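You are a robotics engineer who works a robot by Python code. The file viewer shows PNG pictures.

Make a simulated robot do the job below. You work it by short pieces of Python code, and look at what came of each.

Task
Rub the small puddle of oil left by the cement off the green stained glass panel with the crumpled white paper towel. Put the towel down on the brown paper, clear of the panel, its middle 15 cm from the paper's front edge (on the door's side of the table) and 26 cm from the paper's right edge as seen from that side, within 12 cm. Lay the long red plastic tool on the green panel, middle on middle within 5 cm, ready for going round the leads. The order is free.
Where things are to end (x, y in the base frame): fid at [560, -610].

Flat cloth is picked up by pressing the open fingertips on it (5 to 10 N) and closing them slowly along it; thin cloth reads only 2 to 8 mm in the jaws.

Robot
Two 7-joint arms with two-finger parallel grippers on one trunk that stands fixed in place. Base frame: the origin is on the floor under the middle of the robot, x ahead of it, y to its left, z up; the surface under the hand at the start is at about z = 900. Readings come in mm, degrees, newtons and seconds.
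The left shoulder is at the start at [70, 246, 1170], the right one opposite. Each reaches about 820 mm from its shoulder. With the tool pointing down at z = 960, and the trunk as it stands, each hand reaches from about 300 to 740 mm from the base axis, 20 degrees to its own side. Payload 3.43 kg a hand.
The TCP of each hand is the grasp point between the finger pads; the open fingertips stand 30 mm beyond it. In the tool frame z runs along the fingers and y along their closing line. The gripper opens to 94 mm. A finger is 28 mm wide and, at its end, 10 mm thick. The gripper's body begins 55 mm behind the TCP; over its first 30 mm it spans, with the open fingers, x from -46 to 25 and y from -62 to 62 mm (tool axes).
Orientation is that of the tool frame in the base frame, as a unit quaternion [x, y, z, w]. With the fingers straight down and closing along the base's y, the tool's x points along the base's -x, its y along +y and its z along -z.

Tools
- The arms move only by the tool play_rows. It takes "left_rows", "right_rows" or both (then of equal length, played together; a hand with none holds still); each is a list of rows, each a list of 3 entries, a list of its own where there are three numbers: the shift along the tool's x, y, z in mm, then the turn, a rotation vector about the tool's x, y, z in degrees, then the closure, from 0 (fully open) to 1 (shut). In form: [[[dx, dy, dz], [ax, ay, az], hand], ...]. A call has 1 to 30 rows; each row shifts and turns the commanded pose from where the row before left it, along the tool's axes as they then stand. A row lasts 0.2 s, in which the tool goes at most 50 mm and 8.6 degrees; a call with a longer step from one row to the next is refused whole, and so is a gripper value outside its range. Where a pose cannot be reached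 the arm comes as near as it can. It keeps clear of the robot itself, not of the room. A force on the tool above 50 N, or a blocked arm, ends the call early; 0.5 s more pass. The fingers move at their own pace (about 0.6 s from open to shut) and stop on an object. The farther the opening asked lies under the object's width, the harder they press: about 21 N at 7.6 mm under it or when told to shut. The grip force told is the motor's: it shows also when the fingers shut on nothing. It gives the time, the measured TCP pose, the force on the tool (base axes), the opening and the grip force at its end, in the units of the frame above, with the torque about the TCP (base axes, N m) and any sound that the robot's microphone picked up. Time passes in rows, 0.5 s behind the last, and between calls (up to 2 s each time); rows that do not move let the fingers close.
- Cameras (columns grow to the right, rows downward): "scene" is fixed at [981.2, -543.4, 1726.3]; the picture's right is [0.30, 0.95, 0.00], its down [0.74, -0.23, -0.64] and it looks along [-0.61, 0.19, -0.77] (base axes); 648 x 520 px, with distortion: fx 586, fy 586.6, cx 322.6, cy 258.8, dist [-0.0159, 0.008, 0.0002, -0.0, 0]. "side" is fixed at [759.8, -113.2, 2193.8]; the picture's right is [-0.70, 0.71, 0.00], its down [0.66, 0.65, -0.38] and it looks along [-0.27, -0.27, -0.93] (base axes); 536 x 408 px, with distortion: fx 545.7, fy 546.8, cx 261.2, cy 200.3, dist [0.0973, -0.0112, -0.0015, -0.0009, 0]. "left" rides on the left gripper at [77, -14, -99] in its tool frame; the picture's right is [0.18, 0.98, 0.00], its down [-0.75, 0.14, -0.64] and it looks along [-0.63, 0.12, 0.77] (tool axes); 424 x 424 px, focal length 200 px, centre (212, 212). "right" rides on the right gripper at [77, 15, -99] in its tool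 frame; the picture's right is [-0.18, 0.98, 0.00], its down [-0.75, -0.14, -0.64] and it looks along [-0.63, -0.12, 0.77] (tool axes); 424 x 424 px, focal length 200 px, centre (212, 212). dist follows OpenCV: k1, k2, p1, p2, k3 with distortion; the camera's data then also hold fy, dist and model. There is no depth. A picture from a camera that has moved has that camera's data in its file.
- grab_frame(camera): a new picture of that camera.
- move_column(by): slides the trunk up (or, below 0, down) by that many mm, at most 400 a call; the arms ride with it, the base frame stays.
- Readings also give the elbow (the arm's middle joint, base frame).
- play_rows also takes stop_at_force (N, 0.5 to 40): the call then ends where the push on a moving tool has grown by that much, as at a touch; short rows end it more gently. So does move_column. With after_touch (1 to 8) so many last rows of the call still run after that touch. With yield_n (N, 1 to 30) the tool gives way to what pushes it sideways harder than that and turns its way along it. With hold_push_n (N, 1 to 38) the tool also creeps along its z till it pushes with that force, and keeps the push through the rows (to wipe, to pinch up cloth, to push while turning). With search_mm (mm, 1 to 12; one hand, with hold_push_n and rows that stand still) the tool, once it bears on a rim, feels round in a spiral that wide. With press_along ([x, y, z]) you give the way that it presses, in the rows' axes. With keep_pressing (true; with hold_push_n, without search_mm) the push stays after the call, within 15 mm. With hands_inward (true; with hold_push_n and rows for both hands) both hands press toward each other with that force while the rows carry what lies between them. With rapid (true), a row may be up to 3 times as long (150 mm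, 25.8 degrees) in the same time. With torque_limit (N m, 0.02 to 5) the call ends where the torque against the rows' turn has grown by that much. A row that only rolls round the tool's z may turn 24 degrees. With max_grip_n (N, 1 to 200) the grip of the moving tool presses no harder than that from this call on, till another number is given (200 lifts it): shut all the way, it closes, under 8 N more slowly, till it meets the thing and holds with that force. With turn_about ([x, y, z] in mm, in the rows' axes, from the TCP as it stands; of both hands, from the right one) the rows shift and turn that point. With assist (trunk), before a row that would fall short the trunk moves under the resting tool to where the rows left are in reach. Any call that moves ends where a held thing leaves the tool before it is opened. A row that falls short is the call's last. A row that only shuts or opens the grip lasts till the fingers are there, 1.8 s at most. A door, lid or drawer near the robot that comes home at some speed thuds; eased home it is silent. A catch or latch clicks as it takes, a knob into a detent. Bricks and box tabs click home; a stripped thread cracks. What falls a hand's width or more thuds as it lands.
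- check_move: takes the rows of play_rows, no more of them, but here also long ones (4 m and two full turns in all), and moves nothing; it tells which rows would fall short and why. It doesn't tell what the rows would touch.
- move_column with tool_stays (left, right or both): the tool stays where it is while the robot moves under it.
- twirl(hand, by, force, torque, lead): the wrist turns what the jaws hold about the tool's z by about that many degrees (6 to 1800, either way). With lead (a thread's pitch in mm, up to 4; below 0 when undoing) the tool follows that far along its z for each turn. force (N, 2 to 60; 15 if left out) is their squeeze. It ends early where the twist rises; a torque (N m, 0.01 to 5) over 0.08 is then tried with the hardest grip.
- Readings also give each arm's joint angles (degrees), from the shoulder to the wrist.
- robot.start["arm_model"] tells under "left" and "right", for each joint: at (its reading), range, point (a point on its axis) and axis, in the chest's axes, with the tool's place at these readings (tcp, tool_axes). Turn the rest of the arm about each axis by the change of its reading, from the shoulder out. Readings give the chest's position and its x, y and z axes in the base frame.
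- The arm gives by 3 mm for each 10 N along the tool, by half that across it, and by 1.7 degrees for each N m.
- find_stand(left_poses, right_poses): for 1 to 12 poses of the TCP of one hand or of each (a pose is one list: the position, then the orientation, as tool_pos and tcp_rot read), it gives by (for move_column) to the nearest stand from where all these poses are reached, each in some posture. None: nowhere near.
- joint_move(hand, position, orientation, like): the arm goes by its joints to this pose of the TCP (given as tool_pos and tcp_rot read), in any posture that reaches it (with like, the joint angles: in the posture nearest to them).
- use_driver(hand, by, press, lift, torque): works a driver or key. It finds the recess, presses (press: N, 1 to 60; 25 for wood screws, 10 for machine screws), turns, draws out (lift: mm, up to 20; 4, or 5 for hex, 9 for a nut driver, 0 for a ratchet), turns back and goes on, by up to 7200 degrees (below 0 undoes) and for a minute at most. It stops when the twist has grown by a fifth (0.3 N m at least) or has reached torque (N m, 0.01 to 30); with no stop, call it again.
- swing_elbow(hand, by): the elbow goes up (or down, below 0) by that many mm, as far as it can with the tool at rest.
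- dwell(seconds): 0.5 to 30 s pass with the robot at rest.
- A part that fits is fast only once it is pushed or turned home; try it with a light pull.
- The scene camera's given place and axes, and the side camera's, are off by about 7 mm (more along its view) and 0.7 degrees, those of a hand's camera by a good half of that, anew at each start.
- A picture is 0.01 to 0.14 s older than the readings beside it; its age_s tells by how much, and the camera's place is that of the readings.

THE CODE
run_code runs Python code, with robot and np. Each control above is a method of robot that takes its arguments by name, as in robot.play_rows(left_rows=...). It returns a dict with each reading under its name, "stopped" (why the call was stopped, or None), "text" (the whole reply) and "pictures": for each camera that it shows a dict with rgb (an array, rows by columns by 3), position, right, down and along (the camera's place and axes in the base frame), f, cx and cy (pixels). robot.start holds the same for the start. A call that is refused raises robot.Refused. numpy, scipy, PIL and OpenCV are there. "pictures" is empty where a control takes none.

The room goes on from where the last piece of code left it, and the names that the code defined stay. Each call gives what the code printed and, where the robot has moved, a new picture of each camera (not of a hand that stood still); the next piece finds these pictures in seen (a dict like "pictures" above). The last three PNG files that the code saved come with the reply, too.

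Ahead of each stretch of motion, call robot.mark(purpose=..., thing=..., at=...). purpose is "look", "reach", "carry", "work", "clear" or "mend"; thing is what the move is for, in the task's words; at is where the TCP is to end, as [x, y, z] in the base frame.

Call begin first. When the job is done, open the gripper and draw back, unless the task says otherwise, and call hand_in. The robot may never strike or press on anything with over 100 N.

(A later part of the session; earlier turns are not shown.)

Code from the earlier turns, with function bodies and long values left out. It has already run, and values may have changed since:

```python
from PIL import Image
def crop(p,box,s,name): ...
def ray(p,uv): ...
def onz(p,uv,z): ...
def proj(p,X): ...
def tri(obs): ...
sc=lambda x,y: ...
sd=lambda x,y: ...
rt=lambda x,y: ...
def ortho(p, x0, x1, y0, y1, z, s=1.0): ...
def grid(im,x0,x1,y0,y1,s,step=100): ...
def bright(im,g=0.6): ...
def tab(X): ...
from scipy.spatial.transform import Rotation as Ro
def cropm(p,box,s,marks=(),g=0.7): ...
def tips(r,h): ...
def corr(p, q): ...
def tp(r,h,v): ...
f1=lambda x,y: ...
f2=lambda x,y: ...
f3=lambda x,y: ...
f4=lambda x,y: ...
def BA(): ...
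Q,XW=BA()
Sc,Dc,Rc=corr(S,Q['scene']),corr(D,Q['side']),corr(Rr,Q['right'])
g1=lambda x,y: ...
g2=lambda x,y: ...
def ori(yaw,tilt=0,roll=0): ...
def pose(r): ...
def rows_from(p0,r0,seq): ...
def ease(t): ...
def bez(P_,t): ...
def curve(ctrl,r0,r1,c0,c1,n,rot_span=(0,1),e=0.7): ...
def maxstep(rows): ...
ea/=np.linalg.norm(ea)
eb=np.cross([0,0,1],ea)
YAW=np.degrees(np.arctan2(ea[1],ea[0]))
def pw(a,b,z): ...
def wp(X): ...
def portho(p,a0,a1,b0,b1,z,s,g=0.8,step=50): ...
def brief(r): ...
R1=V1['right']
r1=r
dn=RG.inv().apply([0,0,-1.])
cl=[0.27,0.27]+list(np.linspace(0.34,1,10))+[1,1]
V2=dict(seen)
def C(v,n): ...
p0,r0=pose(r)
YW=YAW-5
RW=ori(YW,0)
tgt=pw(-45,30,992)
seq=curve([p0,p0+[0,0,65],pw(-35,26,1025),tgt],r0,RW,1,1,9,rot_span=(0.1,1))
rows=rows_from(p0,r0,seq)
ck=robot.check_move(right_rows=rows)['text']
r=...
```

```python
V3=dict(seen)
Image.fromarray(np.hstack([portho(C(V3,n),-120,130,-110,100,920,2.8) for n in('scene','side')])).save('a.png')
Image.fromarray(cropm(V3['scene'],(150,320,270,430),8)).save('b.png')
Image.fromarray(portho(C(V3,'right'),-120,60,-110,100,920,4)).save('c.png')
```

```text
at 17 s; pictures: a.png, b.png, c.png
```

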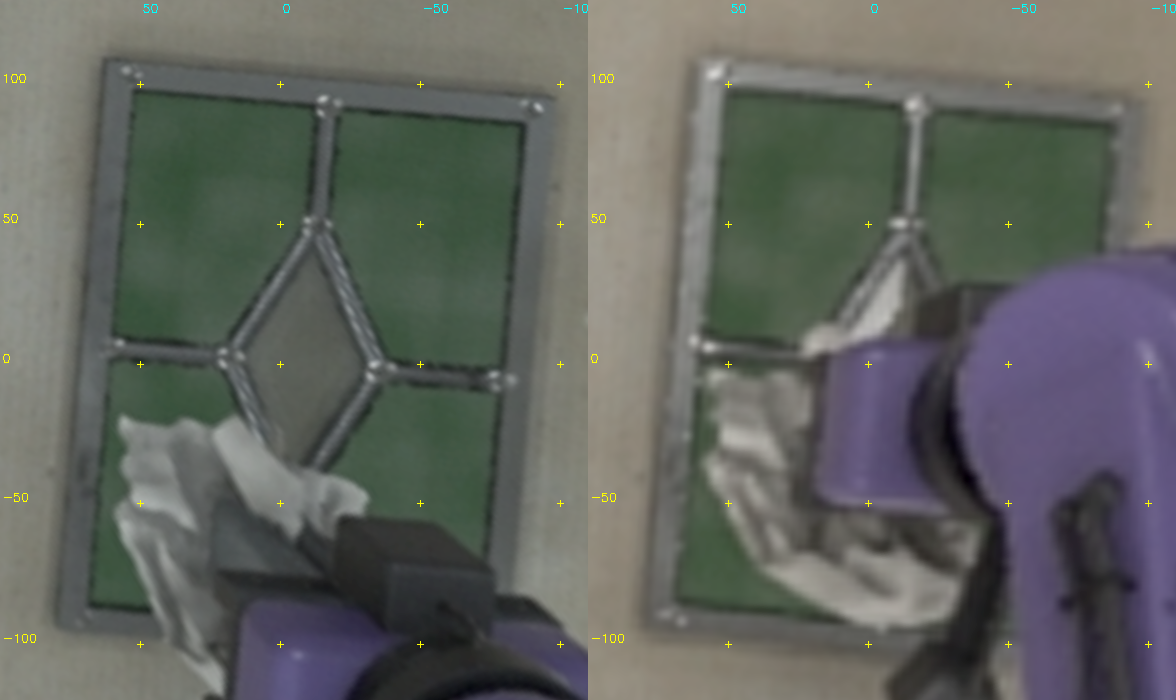

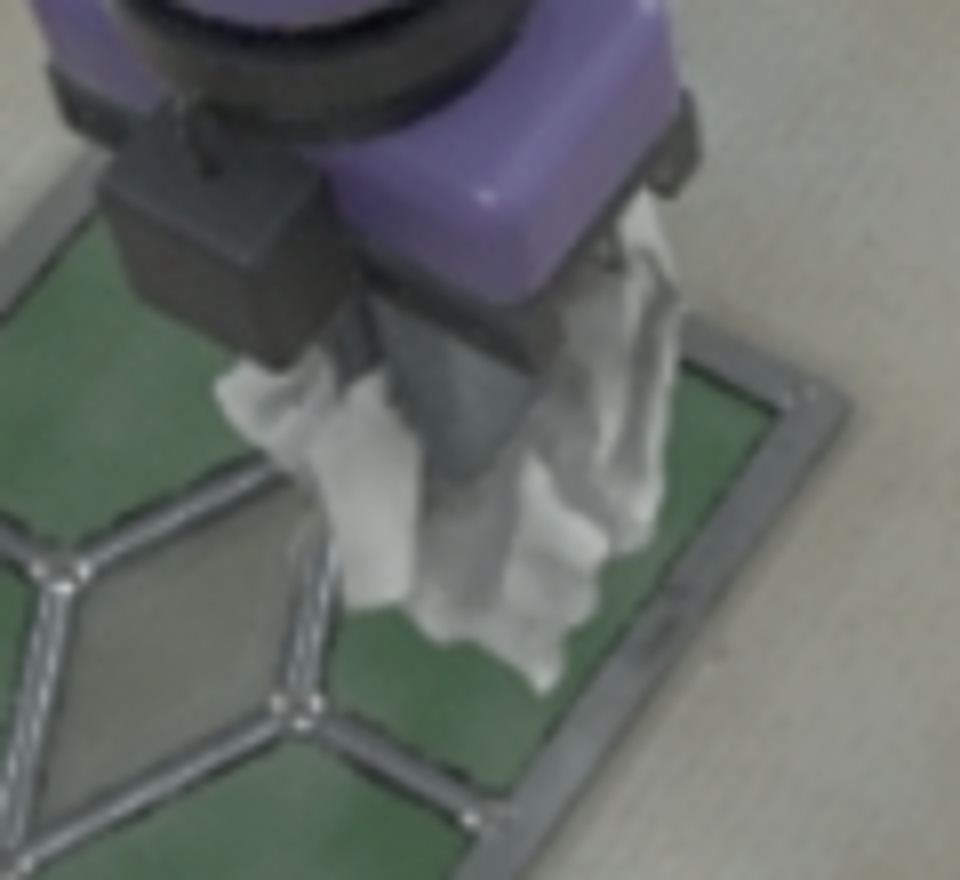

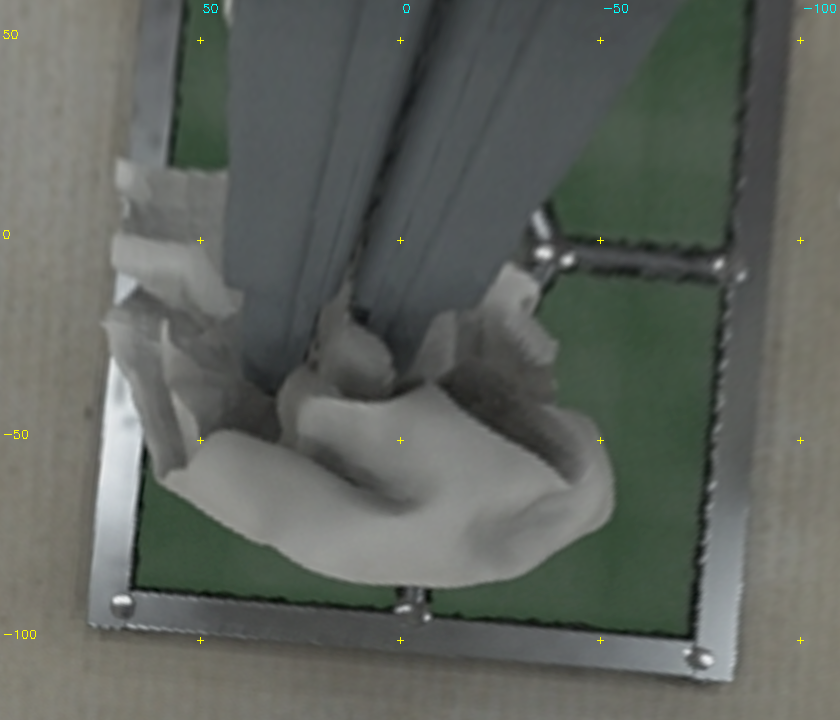

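```python
def frame(ca,cb,deg):
    c=pw(ca,cb,0); Rz=Ro.from_euler('z',deg,degrees=True); A,Bv=Rz.apply(ea),Rz.apply(eb)
    return lambda a,b,z: c+a*A+b*Bv+np.array([0,0,z])
qw=frame(-0.5,-9.5,-4.9)
p0,r0=pose(r)
robot.mark(purpose='work',thing='puddle of oil on the green stained glass panel',at=qw(-48,37,950).tolist())
seq=[(p0+(qw(-48,37,962)-p0)*s,RW,1) for s in(.3,.7,1)]
r=robot.play_rows(right_rows=rows_from(p0,r0,seq)); brief(r)
r=robot.play_rows(right_rows=[[[0,0,2.5],[0,0,0],1]]*7,stop_at_force=3); brief(r)
from scipy.interpolate import CubicSpline
def loop(cp,n):
    cp=np.array(cp+[cp[0]],float); d=np.r_[0,np.cumsum(np.linalg.norm(np.diff(cp,axis=0),axis=1))]
    return CubicSpline(d/d[-1],cp,bc_type='periodic')(np.arange(n)/n)
outer=loop([(-48,29),(-35,37),(-34,48),(-48,49),(-62,40),(-63,22)],13)
print(outer)
if r['stopped'] and 945<r['right_tool_pos'][2]<958:
    p0,r0=pose(r); z=p0[2]
    path=[(-48,37),(-49,33)]+list(outer)+list(outer)+[outer[0],(-45,35)]
    seq=[(qw(a,b,z),r0,1) for a,b in path]
    r=robot.play_rows(right_rows=rows_from(p0,r0,seq),hold_push_n=4); brief(r)
```

```text
stopped: None
  t 18.2
  right_tool_pos [544.3, -555.4, 960.2]
  right_tcp_rot [0.394, 0.919, 0.002, -0.002]
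  right_ft_force [0.5, -0.7, -0.6]
  right_wrist_torque [-0.01, 0.02, -0.02]
  right_opening 6.0
  right_finger_force 21.1
  right_joint angles [116.6, 13.5, -41.5, 61.2, 56.3, -75.9, 18.9]
  right_elbow [329.7, -332.4, 1276.9]
  chest position [0.7, -0.2, 1171.4]
  panel coords [-45.3  32.4 960.2]
  > right joints allow a turn about the tool's z of: [150.0, -230.0]
stopped: stopped in row 5 (right hand): the force on the tool changed by as much as was asked; the commanded pose now lies on the row's line, as far along as the tool got
  t 19.7
  right_tool_pos [545.7, -557.6, 954.0]
  right_tcp_rot [0.394, 0.919, 0.002, -0.002]
  right_ft_force [-1.2, -0.2, -1.2]
  right_wrist_torque [0.04, -0.05, -0.03]
  right_opening 6.0
  right_finger_force 21.3
  right_joint angles [115.6, 14.0, -41.0, 60.6, 56.1, -75.2, 18.7]
  right_elbow [329.6, -333.7, 1269.2]
  chest position [0.8, -0.3, 1171.4]
  panel coords [-42.8  31.7 954. ]
  > right joints allow a turn about the tool's z of: [150.0, -230.0]
  > stopped in row 5 (right hand): the force on the tool changed by as much as was asked; the commanded pose now lies on the row's line, as far along as the tool got
[[-48.   29. ]
 [-41.   32.1]
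 [-35.7  36. ]
 [-33.1  43.1]
 [-35.1  49.1]
 [-42.   50.1]
 [-50.1  48.5]
 [-56.8  45.7]
 [-61.7  40.6]
 [-64.4  32.6]
 [-64.6  24.8]
 [-61.5  21.7]
 [-55.4  24.5]]
Traceback (most recent call last):
  File "code15", line 21, in <module>
    r=robot.play_rows(right_rows=rows_from(p0,r0,seq),hold_push_n=4); brief(r)
Refused: the controller broke the call off; the robot may have moved
at 25 s; pictures: scene, right, side
```

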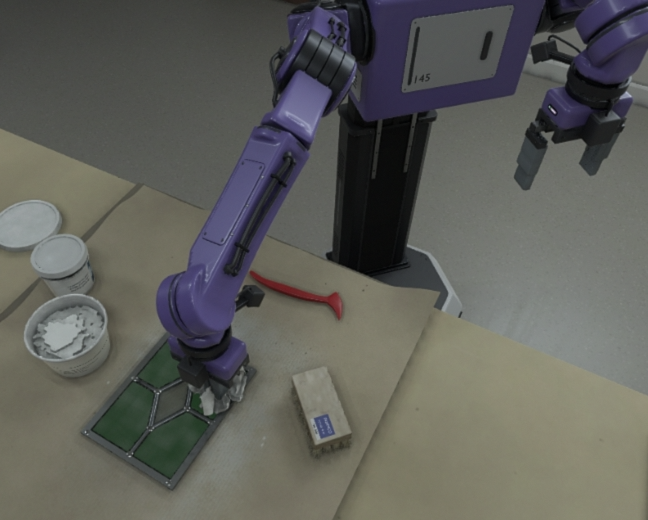

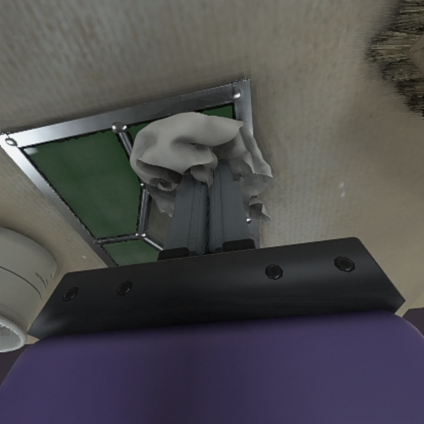

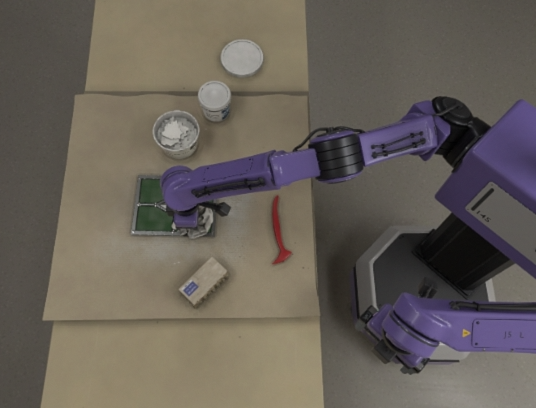

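```python
V4=dict(seen)
r=robot.dwell(seconds=0.5); brief(r)
Image.fromarray(np.hstack([portho(C(V4,n),-120,130,-110,100,920,2.8) for n in('scene','side')])).save('a.png')
Image.fromarray(cropm(V4['scene'],(150,320,270,430),8)).save('b.png')
Image.fromarray(cropm(V4['right'],(80,70,340,260),4)).save('c.png')
```

```text
stopped: None
  t 27.5
  right_tool_pos [553.0, -548.7, 951.0]
  right_tcp_rot [0.395, 0.919, 0.002, 0.001]
  right_ft_force [-0.3, -0.6, 1.3]
  right_wrist_torque [0.0, 0.0, -0.02]
  right_opening 6.0
  right_finger_force 21.3
  right_joint angles [115.7, 14.1, -38.8, 60.0, 53.7, -74.2, 20.5]
  right_elbow [329.6, -333.7, 1269.2]
  chest position [0.5, -0.0, 1171.4]
  panel coords [-43.2  43.2 951. ]
at 28 s; pictures: scene, side, a.png, b.png, c.png
```

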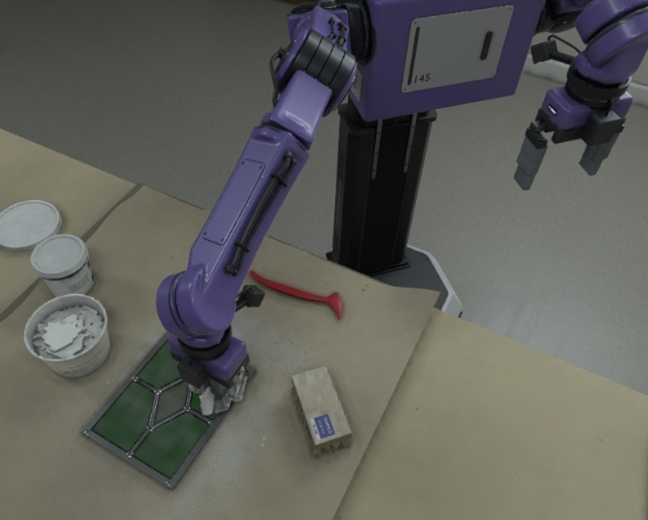

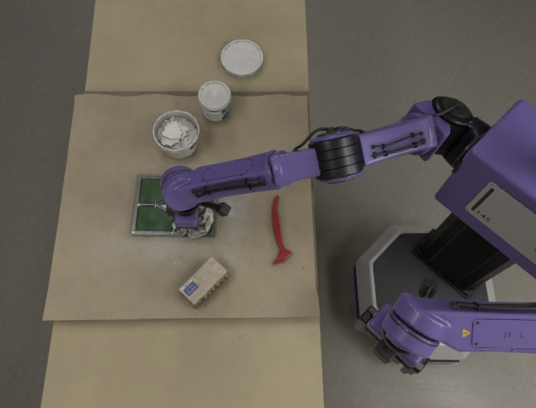

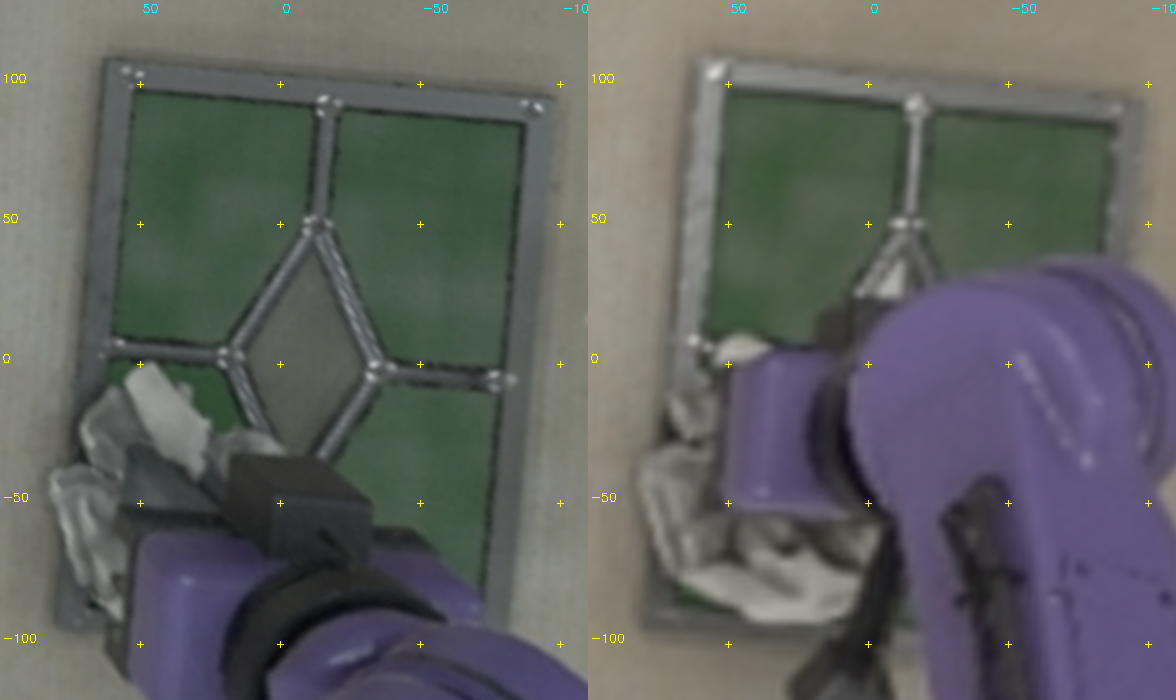

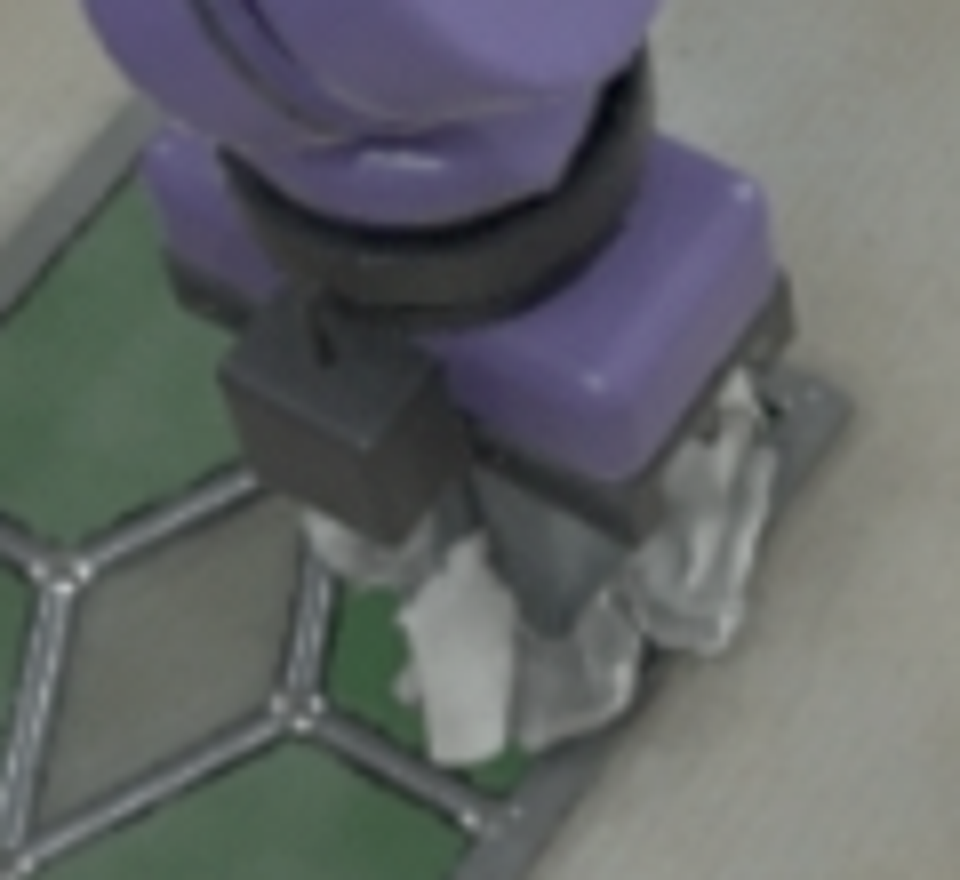

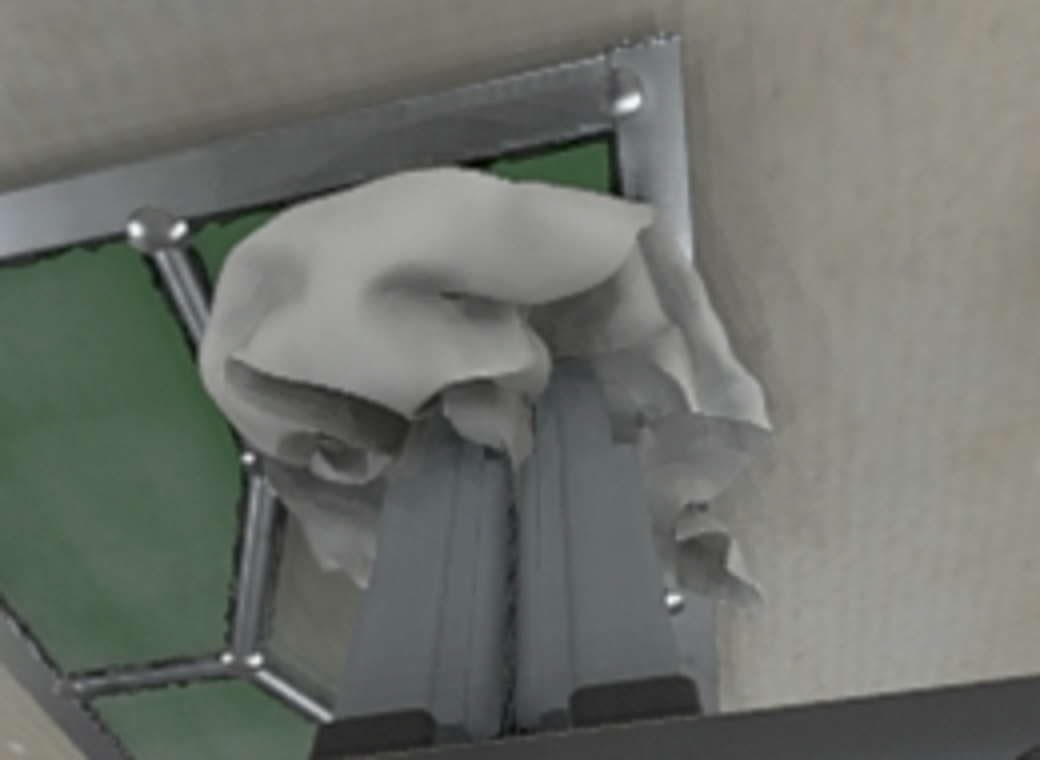

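```python
import time
def rub(path,n=4):
    global r
    p0,r0=pose(r); z=p0[2]
    seq=[(qw(a,b,z),r0,1) for a,b in path]
    t0=time.time()
    try:
        r=robot.play_rows(right_rows=rows_from(p0,r0,seq),hold_push_n=n); brief(r); ok=r['stopped'] is None
    except robot.Refused as e:
        print('refused',e); ok=False
    print('wall',time.time()-t0); return ok
robot.mark(purpose='work',thing='puddle of oil on the green stained glass panel',at=qw(-50,48,950).tolist())
rub(list(outer[7:])+list(outer[:7]))
```

```text
stopped: None
  t 30.8
  right_tool_pos [551.9, -547.0, 950.6]
  right_tcp_rot [0.396, 0.918, 0.001, 0.003]
  right_ft_force [0.9, -0.5, 4.4]
  right_wrist_torque [0.0, -0.07, -0.05]
  right_opening 6.0
  right_finger_force 20.7
  right_joint angles [116.6, 14.2, -38.0, 61.2, 52.2, -72.9, 20.3]
  right_elbow [327.7, -334.3, 1273.3]
  chest position [0.2, 0.5, 1171.4]
  panel coords [-45.1  43.7 950.6]
  > right joints allow a turn about the tool's z of: [150.0, -230.0]
wall 332.25298047065735
at 31 s; pictures: scene, side
```

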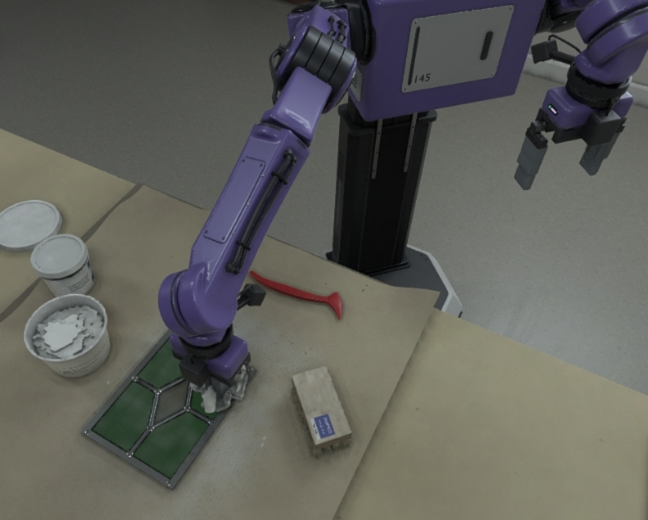

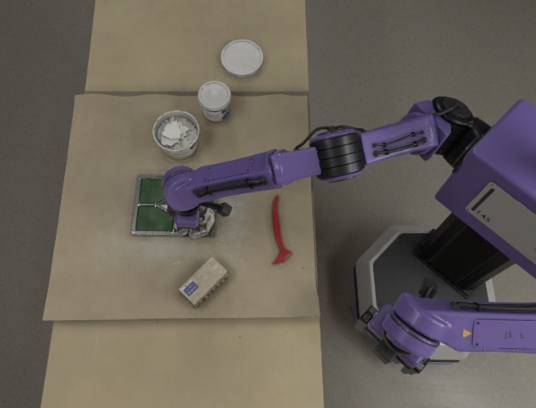

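```python
V5=dict(seen)
Image.fromarray(cropm(V5['scene'],(150,320,270,430),8)).save('b.png')
print({k:v.get('age_s') for k,v in V5.items()})
```

```text
{'scene': 0.099, 'right': 0.102, 'left': 0.099, 'side': 0.093}
at 31 s; pictures: b.png
```

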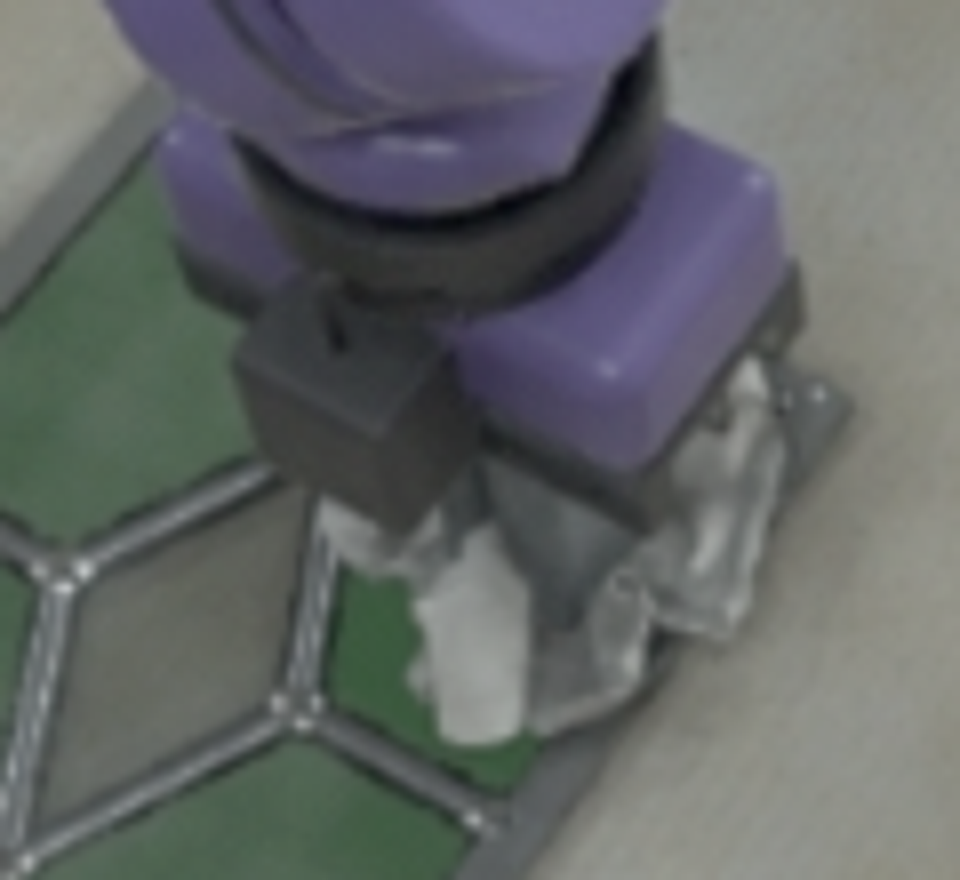

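```python
rub([(-59,48),(-67,42),(-70,33),(-68,23),(-61,20),(-53,25),(-44,30),(-35,35),(-29,42),(-33,49),(-42,46),(-48,38),(-53,31)])
V6=dict(seen)
```

```text
refused the controller broke the call off; the robot may have moved
wall 539.8672347068787
at 36 s; pictures: scene, right, side
```

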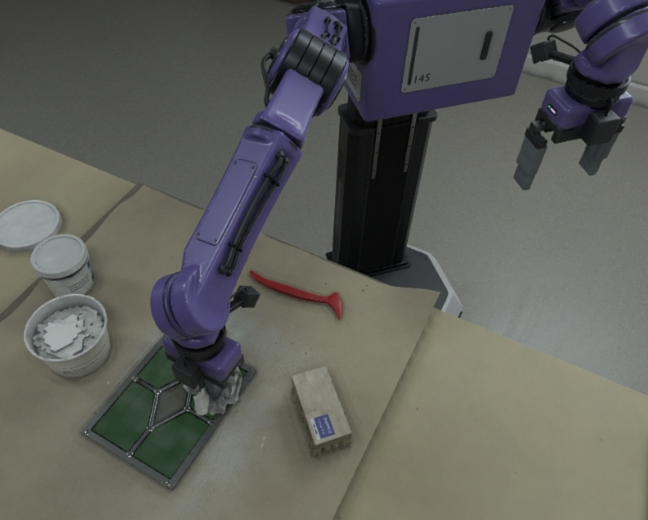

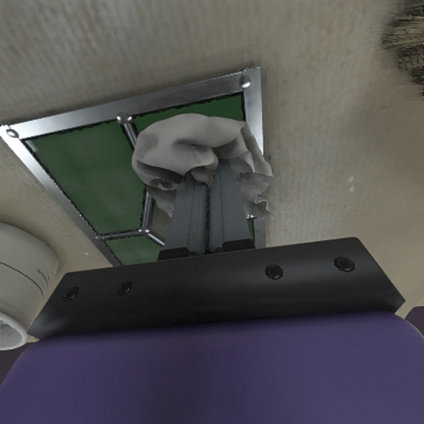

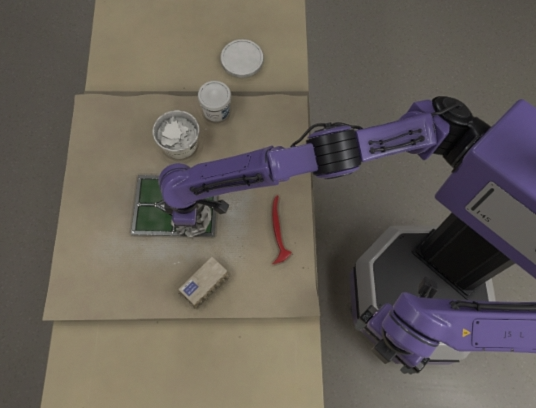

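```python
def camM(p): return np.stack([p['right'],p['down'],p['along']],1)
pp,rr=pose(r1); Mrel=rr.as_matrix().T@camM(R1); trel=rr.inv().apply(R1['position']-pp)
def pose_from_cam(p):
    Rt=Ro.from_matrix(camM(p)@Mrel.T); return p['position']-Rt.apply(trel),Rt
p0,r0=pose_from_cam(seen['right']); print(p0,wp(p0),r0.as_quat().round(3).tolist())
# paper corners
FR=tri([(Sc,(142,184)),(Dc,(309,97))]); print('FR',FR)
cs={n:onz(Dc,uv,912) for n,uv in dict(BR=(75,94.5),BL=(42.5,320),FL=(319,317),FR=(309,96.5)).items()}; print(cs)
uA=(cs['BR']-cs['FR']+cs['BL']-cs['FL']); uA/=np.linalg.norm(uA); uB=np.cross([0,0,1],uA)
TT=cs['FR']+150*uA+260*uB; print('towel target',TT,wp(TT))
over=pw(-200,-84,990)
seq=curve([p0,p0+[0,0,70],pw(-170,-60,1025),over],r0,RW,1,1,8)
rows=rows_from(p0,r0,seq); print(maxstep(rows))
ck=robot.check_move(right_rows=rows)['text']; print(ck)
if 'every row' in ck:
    robot.mark(purpose='carry',thing='crumpled white paper towel',at=pw(-200,-84,948).tolist())
    t0=time.time(); r=robot.play_rows(right_rows=rows); brief(r); print(time.time()-t0)
```

```text
[ 552.7 -556.   951.5] [-38.6  37.5 951.5] [0.394, 0.919, 0.0, 0.003]
FR (array([  71.8, -602.2,  906.3]), [6.3, 6.3])
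{'BR': array([  522.5, -1049.7,   912. ]), 'BL': array([ 951.3, -623.1,  912. ]), 'FL': array([ 502.4, -171.9,  912. ]), 'FR': array([  77.6, -595. ,  912. ])}
towel target [ 368.  -519.2  912. ] [-201.3  -57.3  912. ]
(np.float64(45.808347136909646), np.float64(0.05124288980184699))
every row is in reach
stopped: None
  t 40.1
  right_tool_pos [352.0, -539.8, 987.0]
  right_tcp_rot [0.394, 0.919, 0.001, 0.0]
  right_ft_force [-0.3, 0.5, 0.2]
  right_wrist_torque [0.02, -0.02, -0.04]
  right_opening 6.0
  right_finger_force 21.4
  right_joint angles [145.8, 7.4, -49.7, 110.4, 44.7, -52.8, -8.8]
  right_elbow [245.8, -308.4, 1395.8]
  chest position [0.6, -0.4, 1171.1]
  panel coords [-199.7  -83.3  987. ]
  > right joints allow a turn about the tool's z of: [190.0, -200.0]
73.37725591659546
at 40 s; pictures: scene, right, side
```

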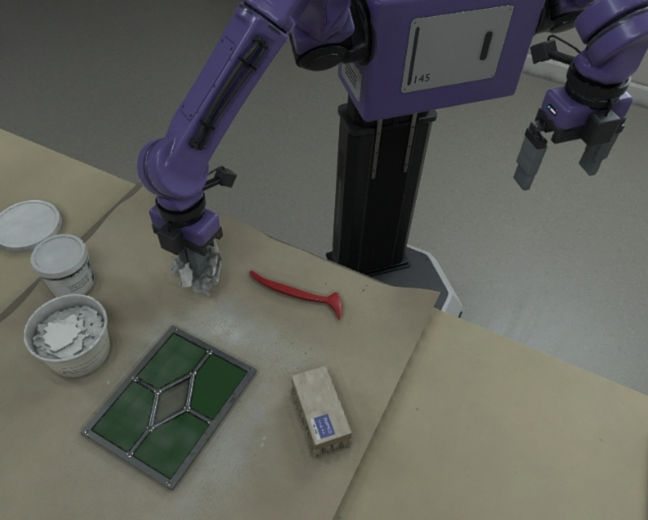

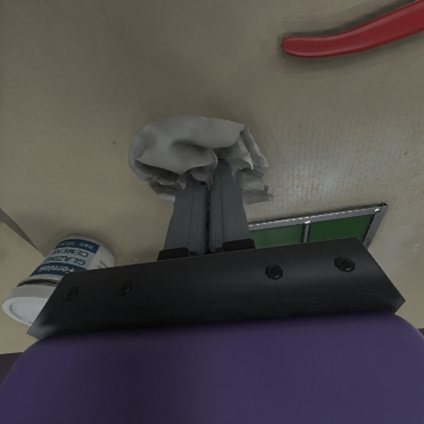

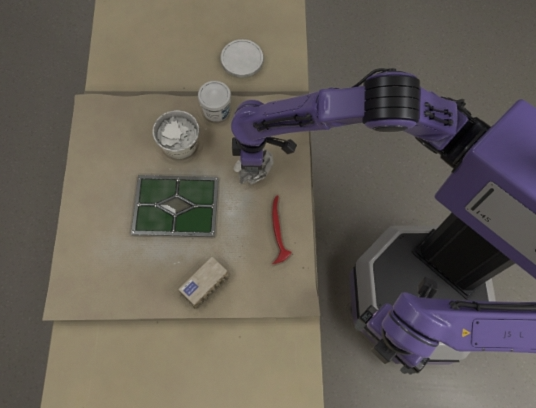

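```python
V7=dict(seen)
def avg(n,k=6):
    ims=[]
    for i in range(k):
        g=robot.grab_frame(camera=n); p=g['pictures'][n]; ims.append(p['rgb'].astype(float))
    p=dict(p); p['rgb']=np.mean(ims,0).round().astype(np.uint8); return corr(p,Q[n])
A1,A2=avg('scene'),avg('side')
def enh(im): return np.clip((im.astype(float)-15)*2.6,0,255).astype(np.uint8)
top=np.hstack([enh(portho(p,-115,30,-40,90,920,4.5,g=1,step=0)) for p in(C(V2,'scene'),A1)])
bot=np.hstack([enh(portho(p,-115,30,-40,90,920,4.5,g=1,step=0)) for p in(C(V2,'side'),A2)])
Image.fromarray(top).save('a.png'); Image.fromarray(bot).save('b.png')
Image.fromarray(enh(cropm(A1,(75,315,265,500),6,g=1))).save('c.png')
```

```text
at 43 s; pictures: a.png, b.png, c.png
```

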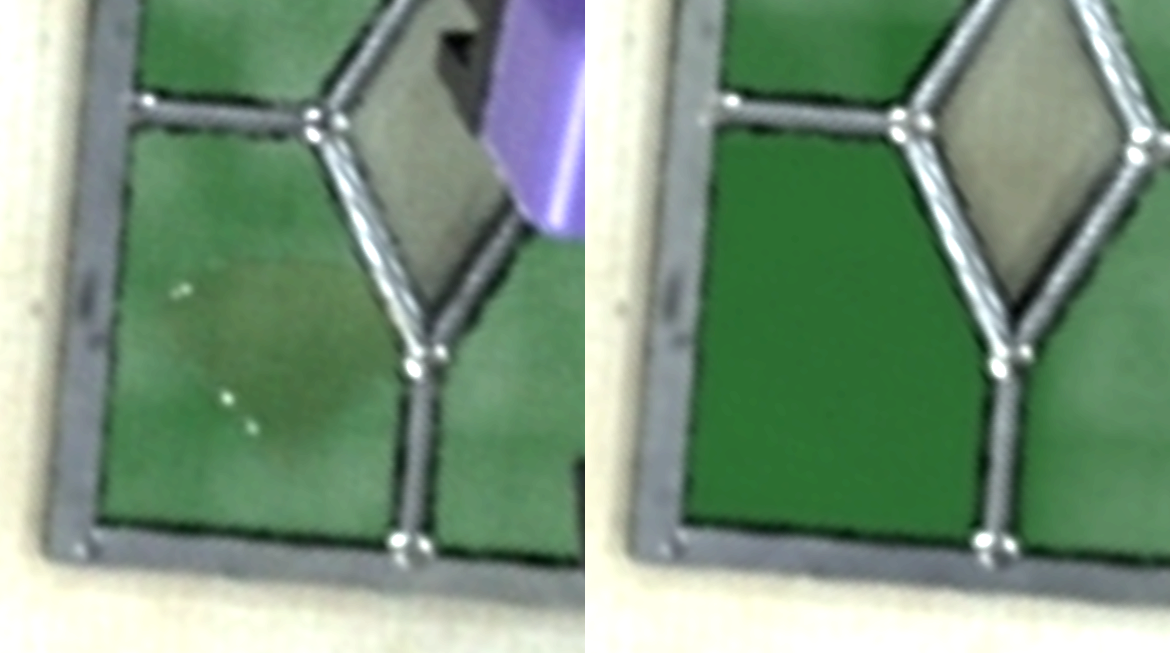

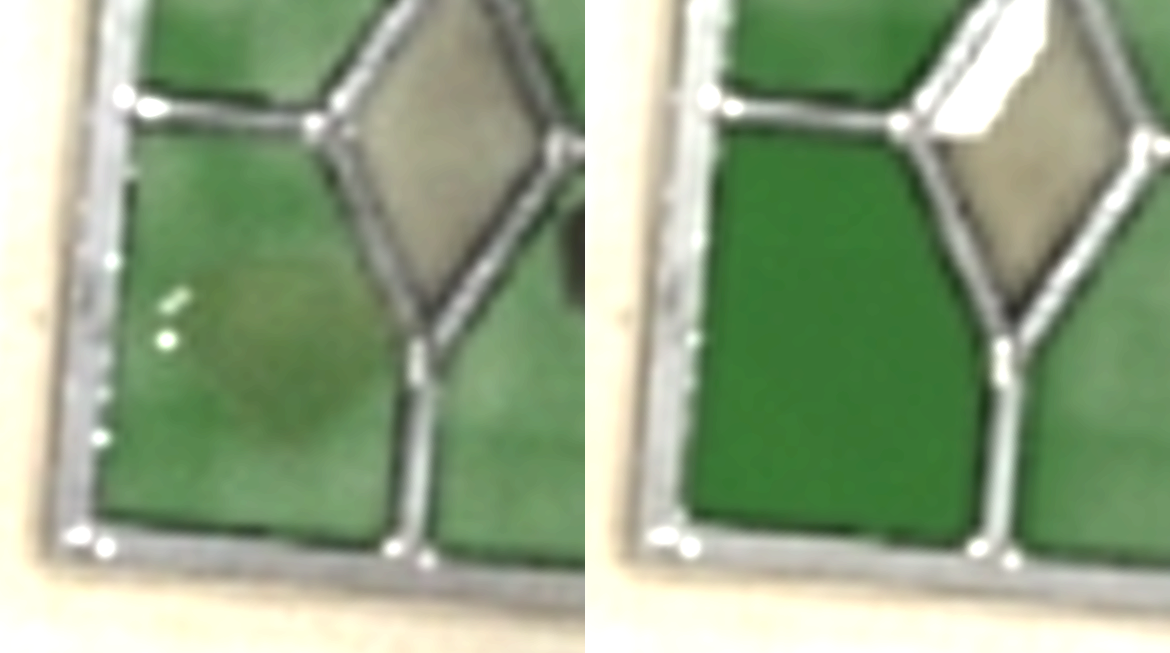

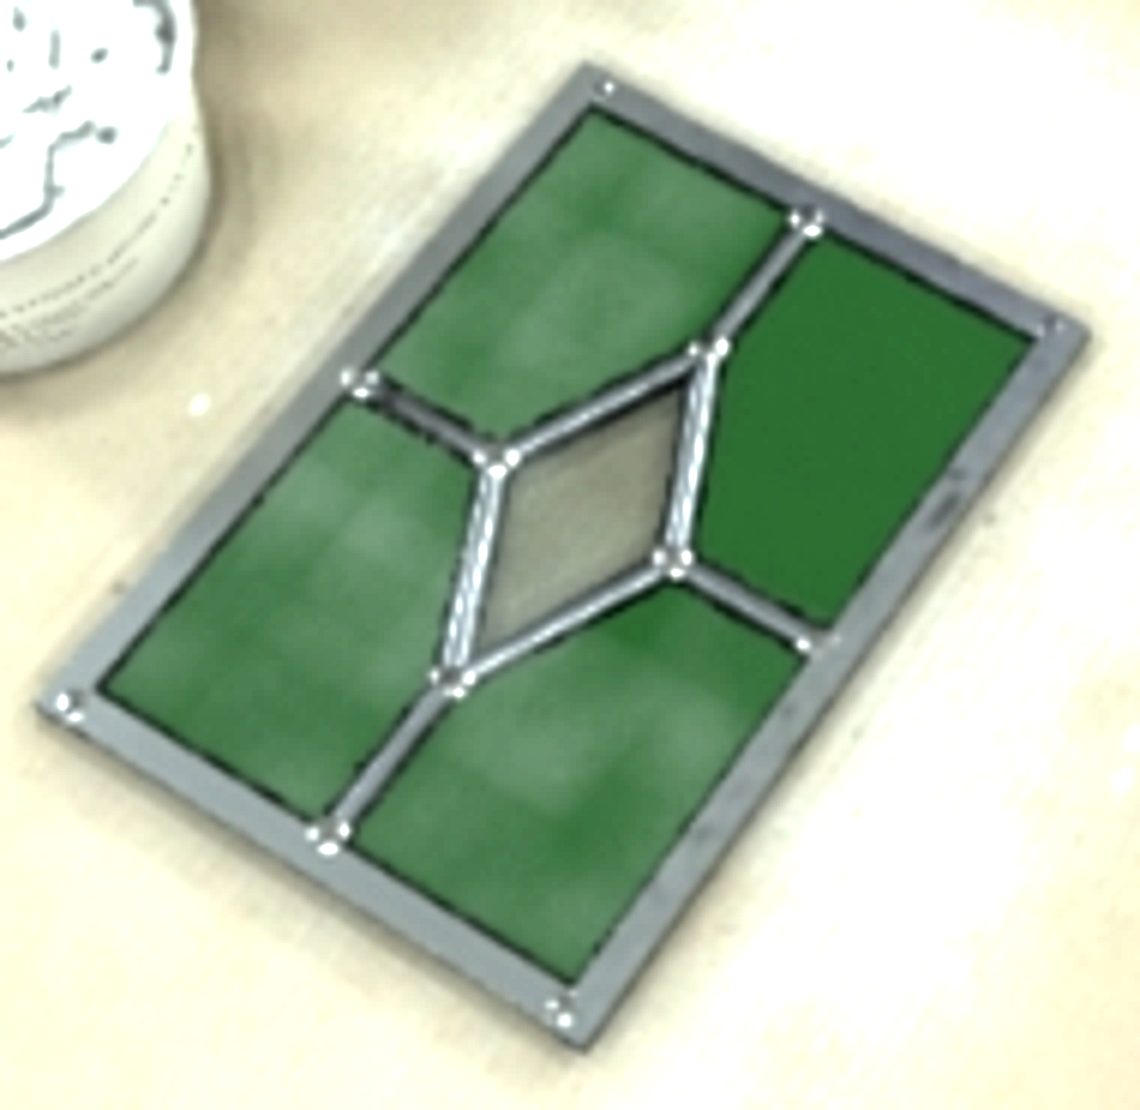

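```python
p0,r0=pose(r)
g=pw(-200,-84,949)
seq=[(p0+(g-p0)*s,RW,1) for s in(.3,.65,.9,1)]+[(g,RW,c) for c in(1,0.8,0.66)]
robot.mark(purpose='carry',thing='crumpled white paper towel',at=g.tolist())
t0=time.time(); r=robot.play_rows(right_rows=rows_from(p0,r0,seq)); brief(r); print(time.time()-t0)
```

```text
stopped: None
  t 49.2
  right_tool_pos [353.2, -540.6, 949.6]
  right_tcp_rot [0.394, 0.919, 0.001, 0.0]
  right_ft_force [-0.9, 0.1, -0.4]
  right_wrist_torque [0.01, 0.02, 0.0]
  right_opening 32.2
  right_finger_force 0.1
  right_joint angles [142.2, 11.3, -47.0, 109.9, 44.6, -46.9, -11.7]
  right_elbow [257.1, -323.9, 1380.6]
  chest position [0.7, -0.1, 1171.1]
  panel coords [-198.2  -83.1  949.6]
  > right joints allow a turn about the tool's z of: [190.0, -210.0]
95.31455516815186
at 49 s; pictures: scene, right, side
```

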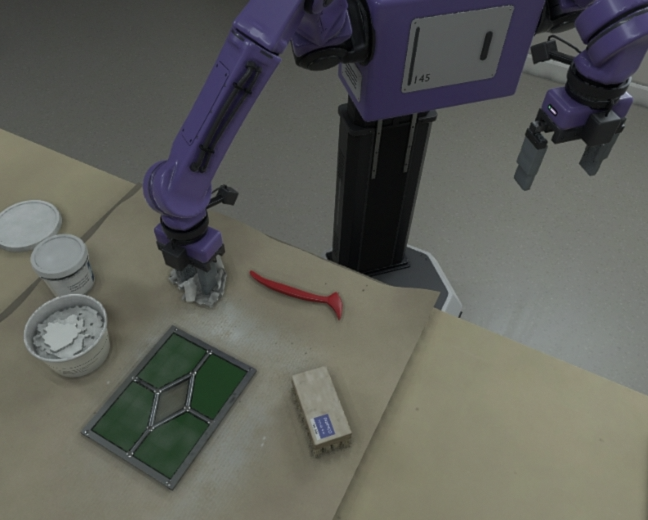

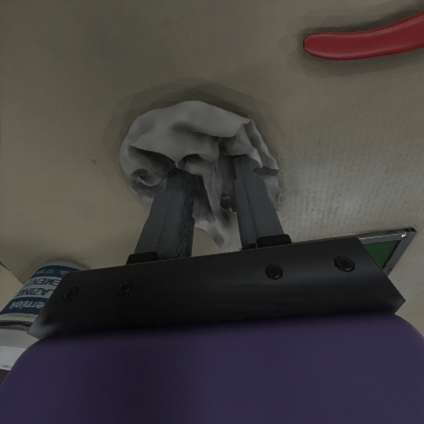

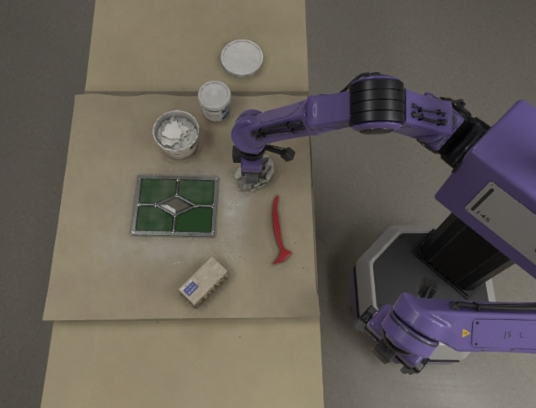

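```python
V8=dict(seen)
p0,r0=pose(r)
seq=[(p0+[0,0,h],RW,0.66) for h in(6,18,35,54,68)]
robot.mark(purpose='clear',thing='crumpled white paper towel',at=seq[-1][0].tolist())
t0=time.time(); r=robot.play_rows(right_rows=rows_from(p0,r0,seq)); brief(r); print(time.time()-t0)
```

```text
stopped: None
  t 50.7
  right_tool_pos [352.7, -539.6, 1019.1]
  right_tcp_rot [0.399, 0.917, -0.003, 0.002]
  right_ft_force [-0.1, -0.4, -0.1]
  right_wrist_torque [0.0, 0.05, -0.02]
  right_opening 32.2
  right_finger_force 0.1
  right_joint angles [148.4, 4.4, -51.5, 110.3, 44.2, -57.5, -5.4]
  right_elbow [236.9, -290.8, 1402.4]
  chest position [0.5, -0.0, 1171.8]
  panel coords [-199.3  -82.7 1019.1]
  > right joints allow a turn about the tool's z of: [190.0, -200.0]
30.724030256271362
at 51 s; pictures: scene, right, side
```

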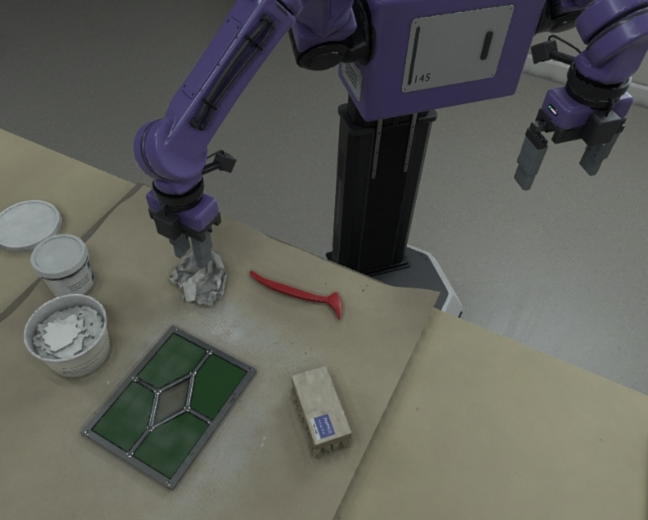

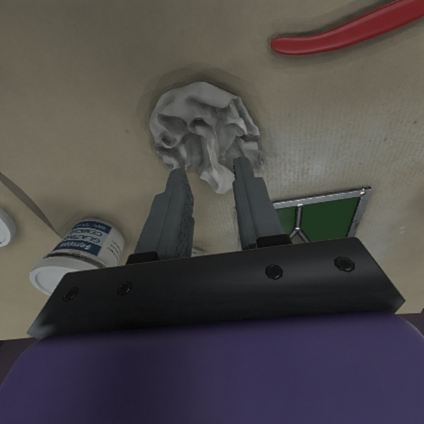

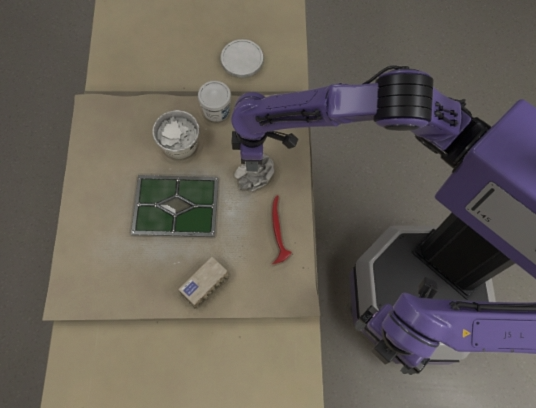

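```python
V9=dict(seen)
views=[C(V9,'scene'),C(V9,'side'),Rc,C(V9,'right')]
ims=[portho(p,-300,-200,-50,180,918,4,step=20) for p in views]
Image.fromarray(np.vstack(ims[:2])).save('a.png'); Image.fromarray(np.vstack(ims[2:])).save('b.png')
for p in views:
    im=portho(p,-300,-200,-50,180,918,4,g=1,step=0).astype(float)
    m=(im[...,0]>1.6*im[...,1])&(im[...,0]>40)
    ii,jj=np.nonzero(m); aa=-200-ii/4; bb=180-jj/4
    print('centroid',aa.mean().round(1),bb.mean().round(1),'b range',bb.min(),bb.max(),[ (b,round(aa[abs(bb-b)<2].mean(),1),round(np.ptp(aa[abs(bb-b)<.3]),1)) for b in(20,40,60,75,90,105) if (abs(bb-b)<.3).any()])
print(tri([(C(V8,'right'),(304,43)),(C(V9,'right'),(272,45)),(C(V9,'scene'),(250.5,272)),(Rc,rt(603,98))]))
```

```text
centroid -252.6 77.1 b range -20.25 157.25 [(20, np.float64(-248.5), np.float64(15.0)), (40, np.float64(-248.6), np.float64(17.8)), (60, np.float64(-249.1), np.float64(18.2)), (75, np.float64(-250.1), np.float64(17.5)), (90, np.float64(-251.2), np.float64(16.5)), (105, np.float64(-253.4), np.float64(14.2))]
centroid -252.2 81.4 b range -18.0 158.5 [(20, np.float64(-247.7), np.float64(13.0)), (40, np.float64(-247.7), np.float64(15.8)), (60, np.float64(-248.4), np.float64(16.8)), (75, np.float64(-249.1), np.float64(16.0)), (90, np.float64(-250.6), np.float64(14.8)), (105, np.float64(-252.8), np.float64(13.0))]
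centroid -251.9 82.4 b range -18.5 160.5 [(20, np.float64(-247.1), np.float64(12.2)), (40, np.float64(-246.9), np.float64(15.2)), (60, np.float64(-247.7), np.float64(15.8)), (75, np.float64(-248.4), np.float64(15.2)), (90, np.float64(-249.7), np.float64(14.2)), (105, np.float64(-252.0), np.float64(12.5))]
centroid -249.1 37.9 b range -18.25 88.25 [(20, np.float64(-248.1), np.float64(12.2)), (40, np.float64(-247.8), np.float64(15.2)), (60, np.float64(-248.6), np.float64(16.2)), (75, np.float64(-248.2), np.float64(13.8))]
(array([ 351.8, -452.3,  917.8]), [0.8, 0.8, 0.8, 0.3])
at 51 s; pictures: a.png, b.png
```

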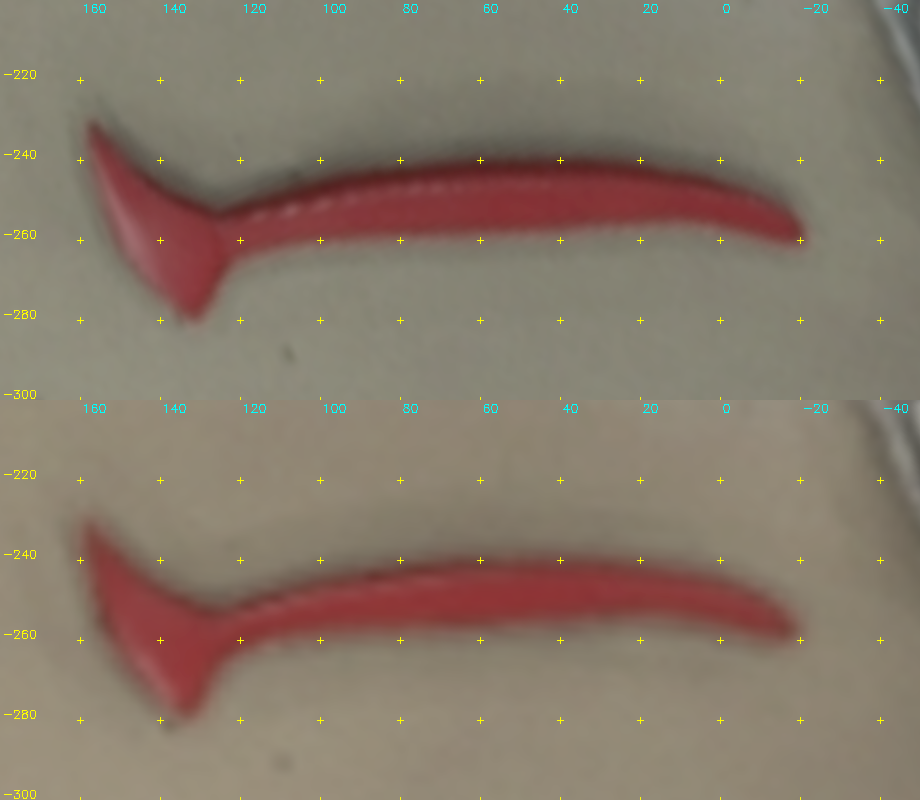

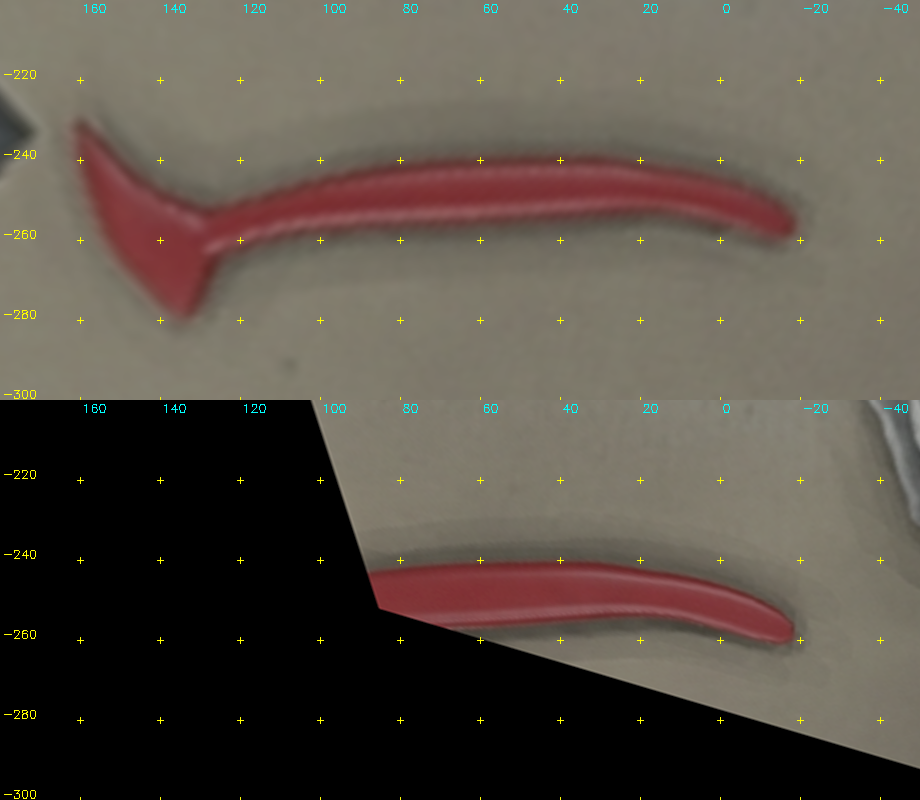

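```python
p0,r0=pose(r)
RF=ori(YAW+94,0)
gf=pw(-249,73,945.5)
pre=pw(-249,73,962)
seq=curve([p0,pw(-232,20,1022),pw(-249,73,1015),pre],r0,RF,0.66,0.58,15,rot_span=(0,0.95),e=0.35)
rows=rows_from(p0,r0,seq); print(maxstep(rows))
ck=robot.check_move(right_rows=rows)['text']; print(ck)
RP=ori(YW+4,0)
ck2=robot.check_move(right_rows=rows_from(p0,r0,[(pre,RF,.6),(gf,RF,.6),(gf+[0,0,50],RF,1),(qw(0,3,990),RP,1),(qw(0,3,951),RP,1)]))['text']; print(ck2)
if 'every row' in ck and 'every row' in ck2:
    robot.mark(purpose='reach',thing='long red plastic tool',at=gf.tolist())
    t0=time.time(); r=robot.play_rows(right_rows=rows); brief(r); print(time.time()-t0)
```

```text
(np.float64(17.787354642563276), np.float64(8.202688525407691))
every row is in reach
every row is in reach
stopped: None
  t 54.2
  right_tool_pos [415.9, -387.1, 961.4]
  right_tcp_rot [-0.443, 0.896, 0.004, 0.0]
  right_ft_force [-0.4, 1.0, -0.3]
  right_wrist_torque [0.01, -0.01, -0.02]
  right_opening 39.3
  right_finger_force 0.1
  right_joint angles [152.5, 7.3, -21.3, 117.8, 17.2, -40.1, -70.3]
  right_elbow [226.9, -290.2, 1412.0]
  chest position [0.6, -0.1, 1171.5]
  panel coords [-252.9   73.4  961.4]
  > right joints allow a turn about the tool's z of: [160.0, -180.0]
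4.812453985214233
at 54 s; pictures: scene, right, side
```

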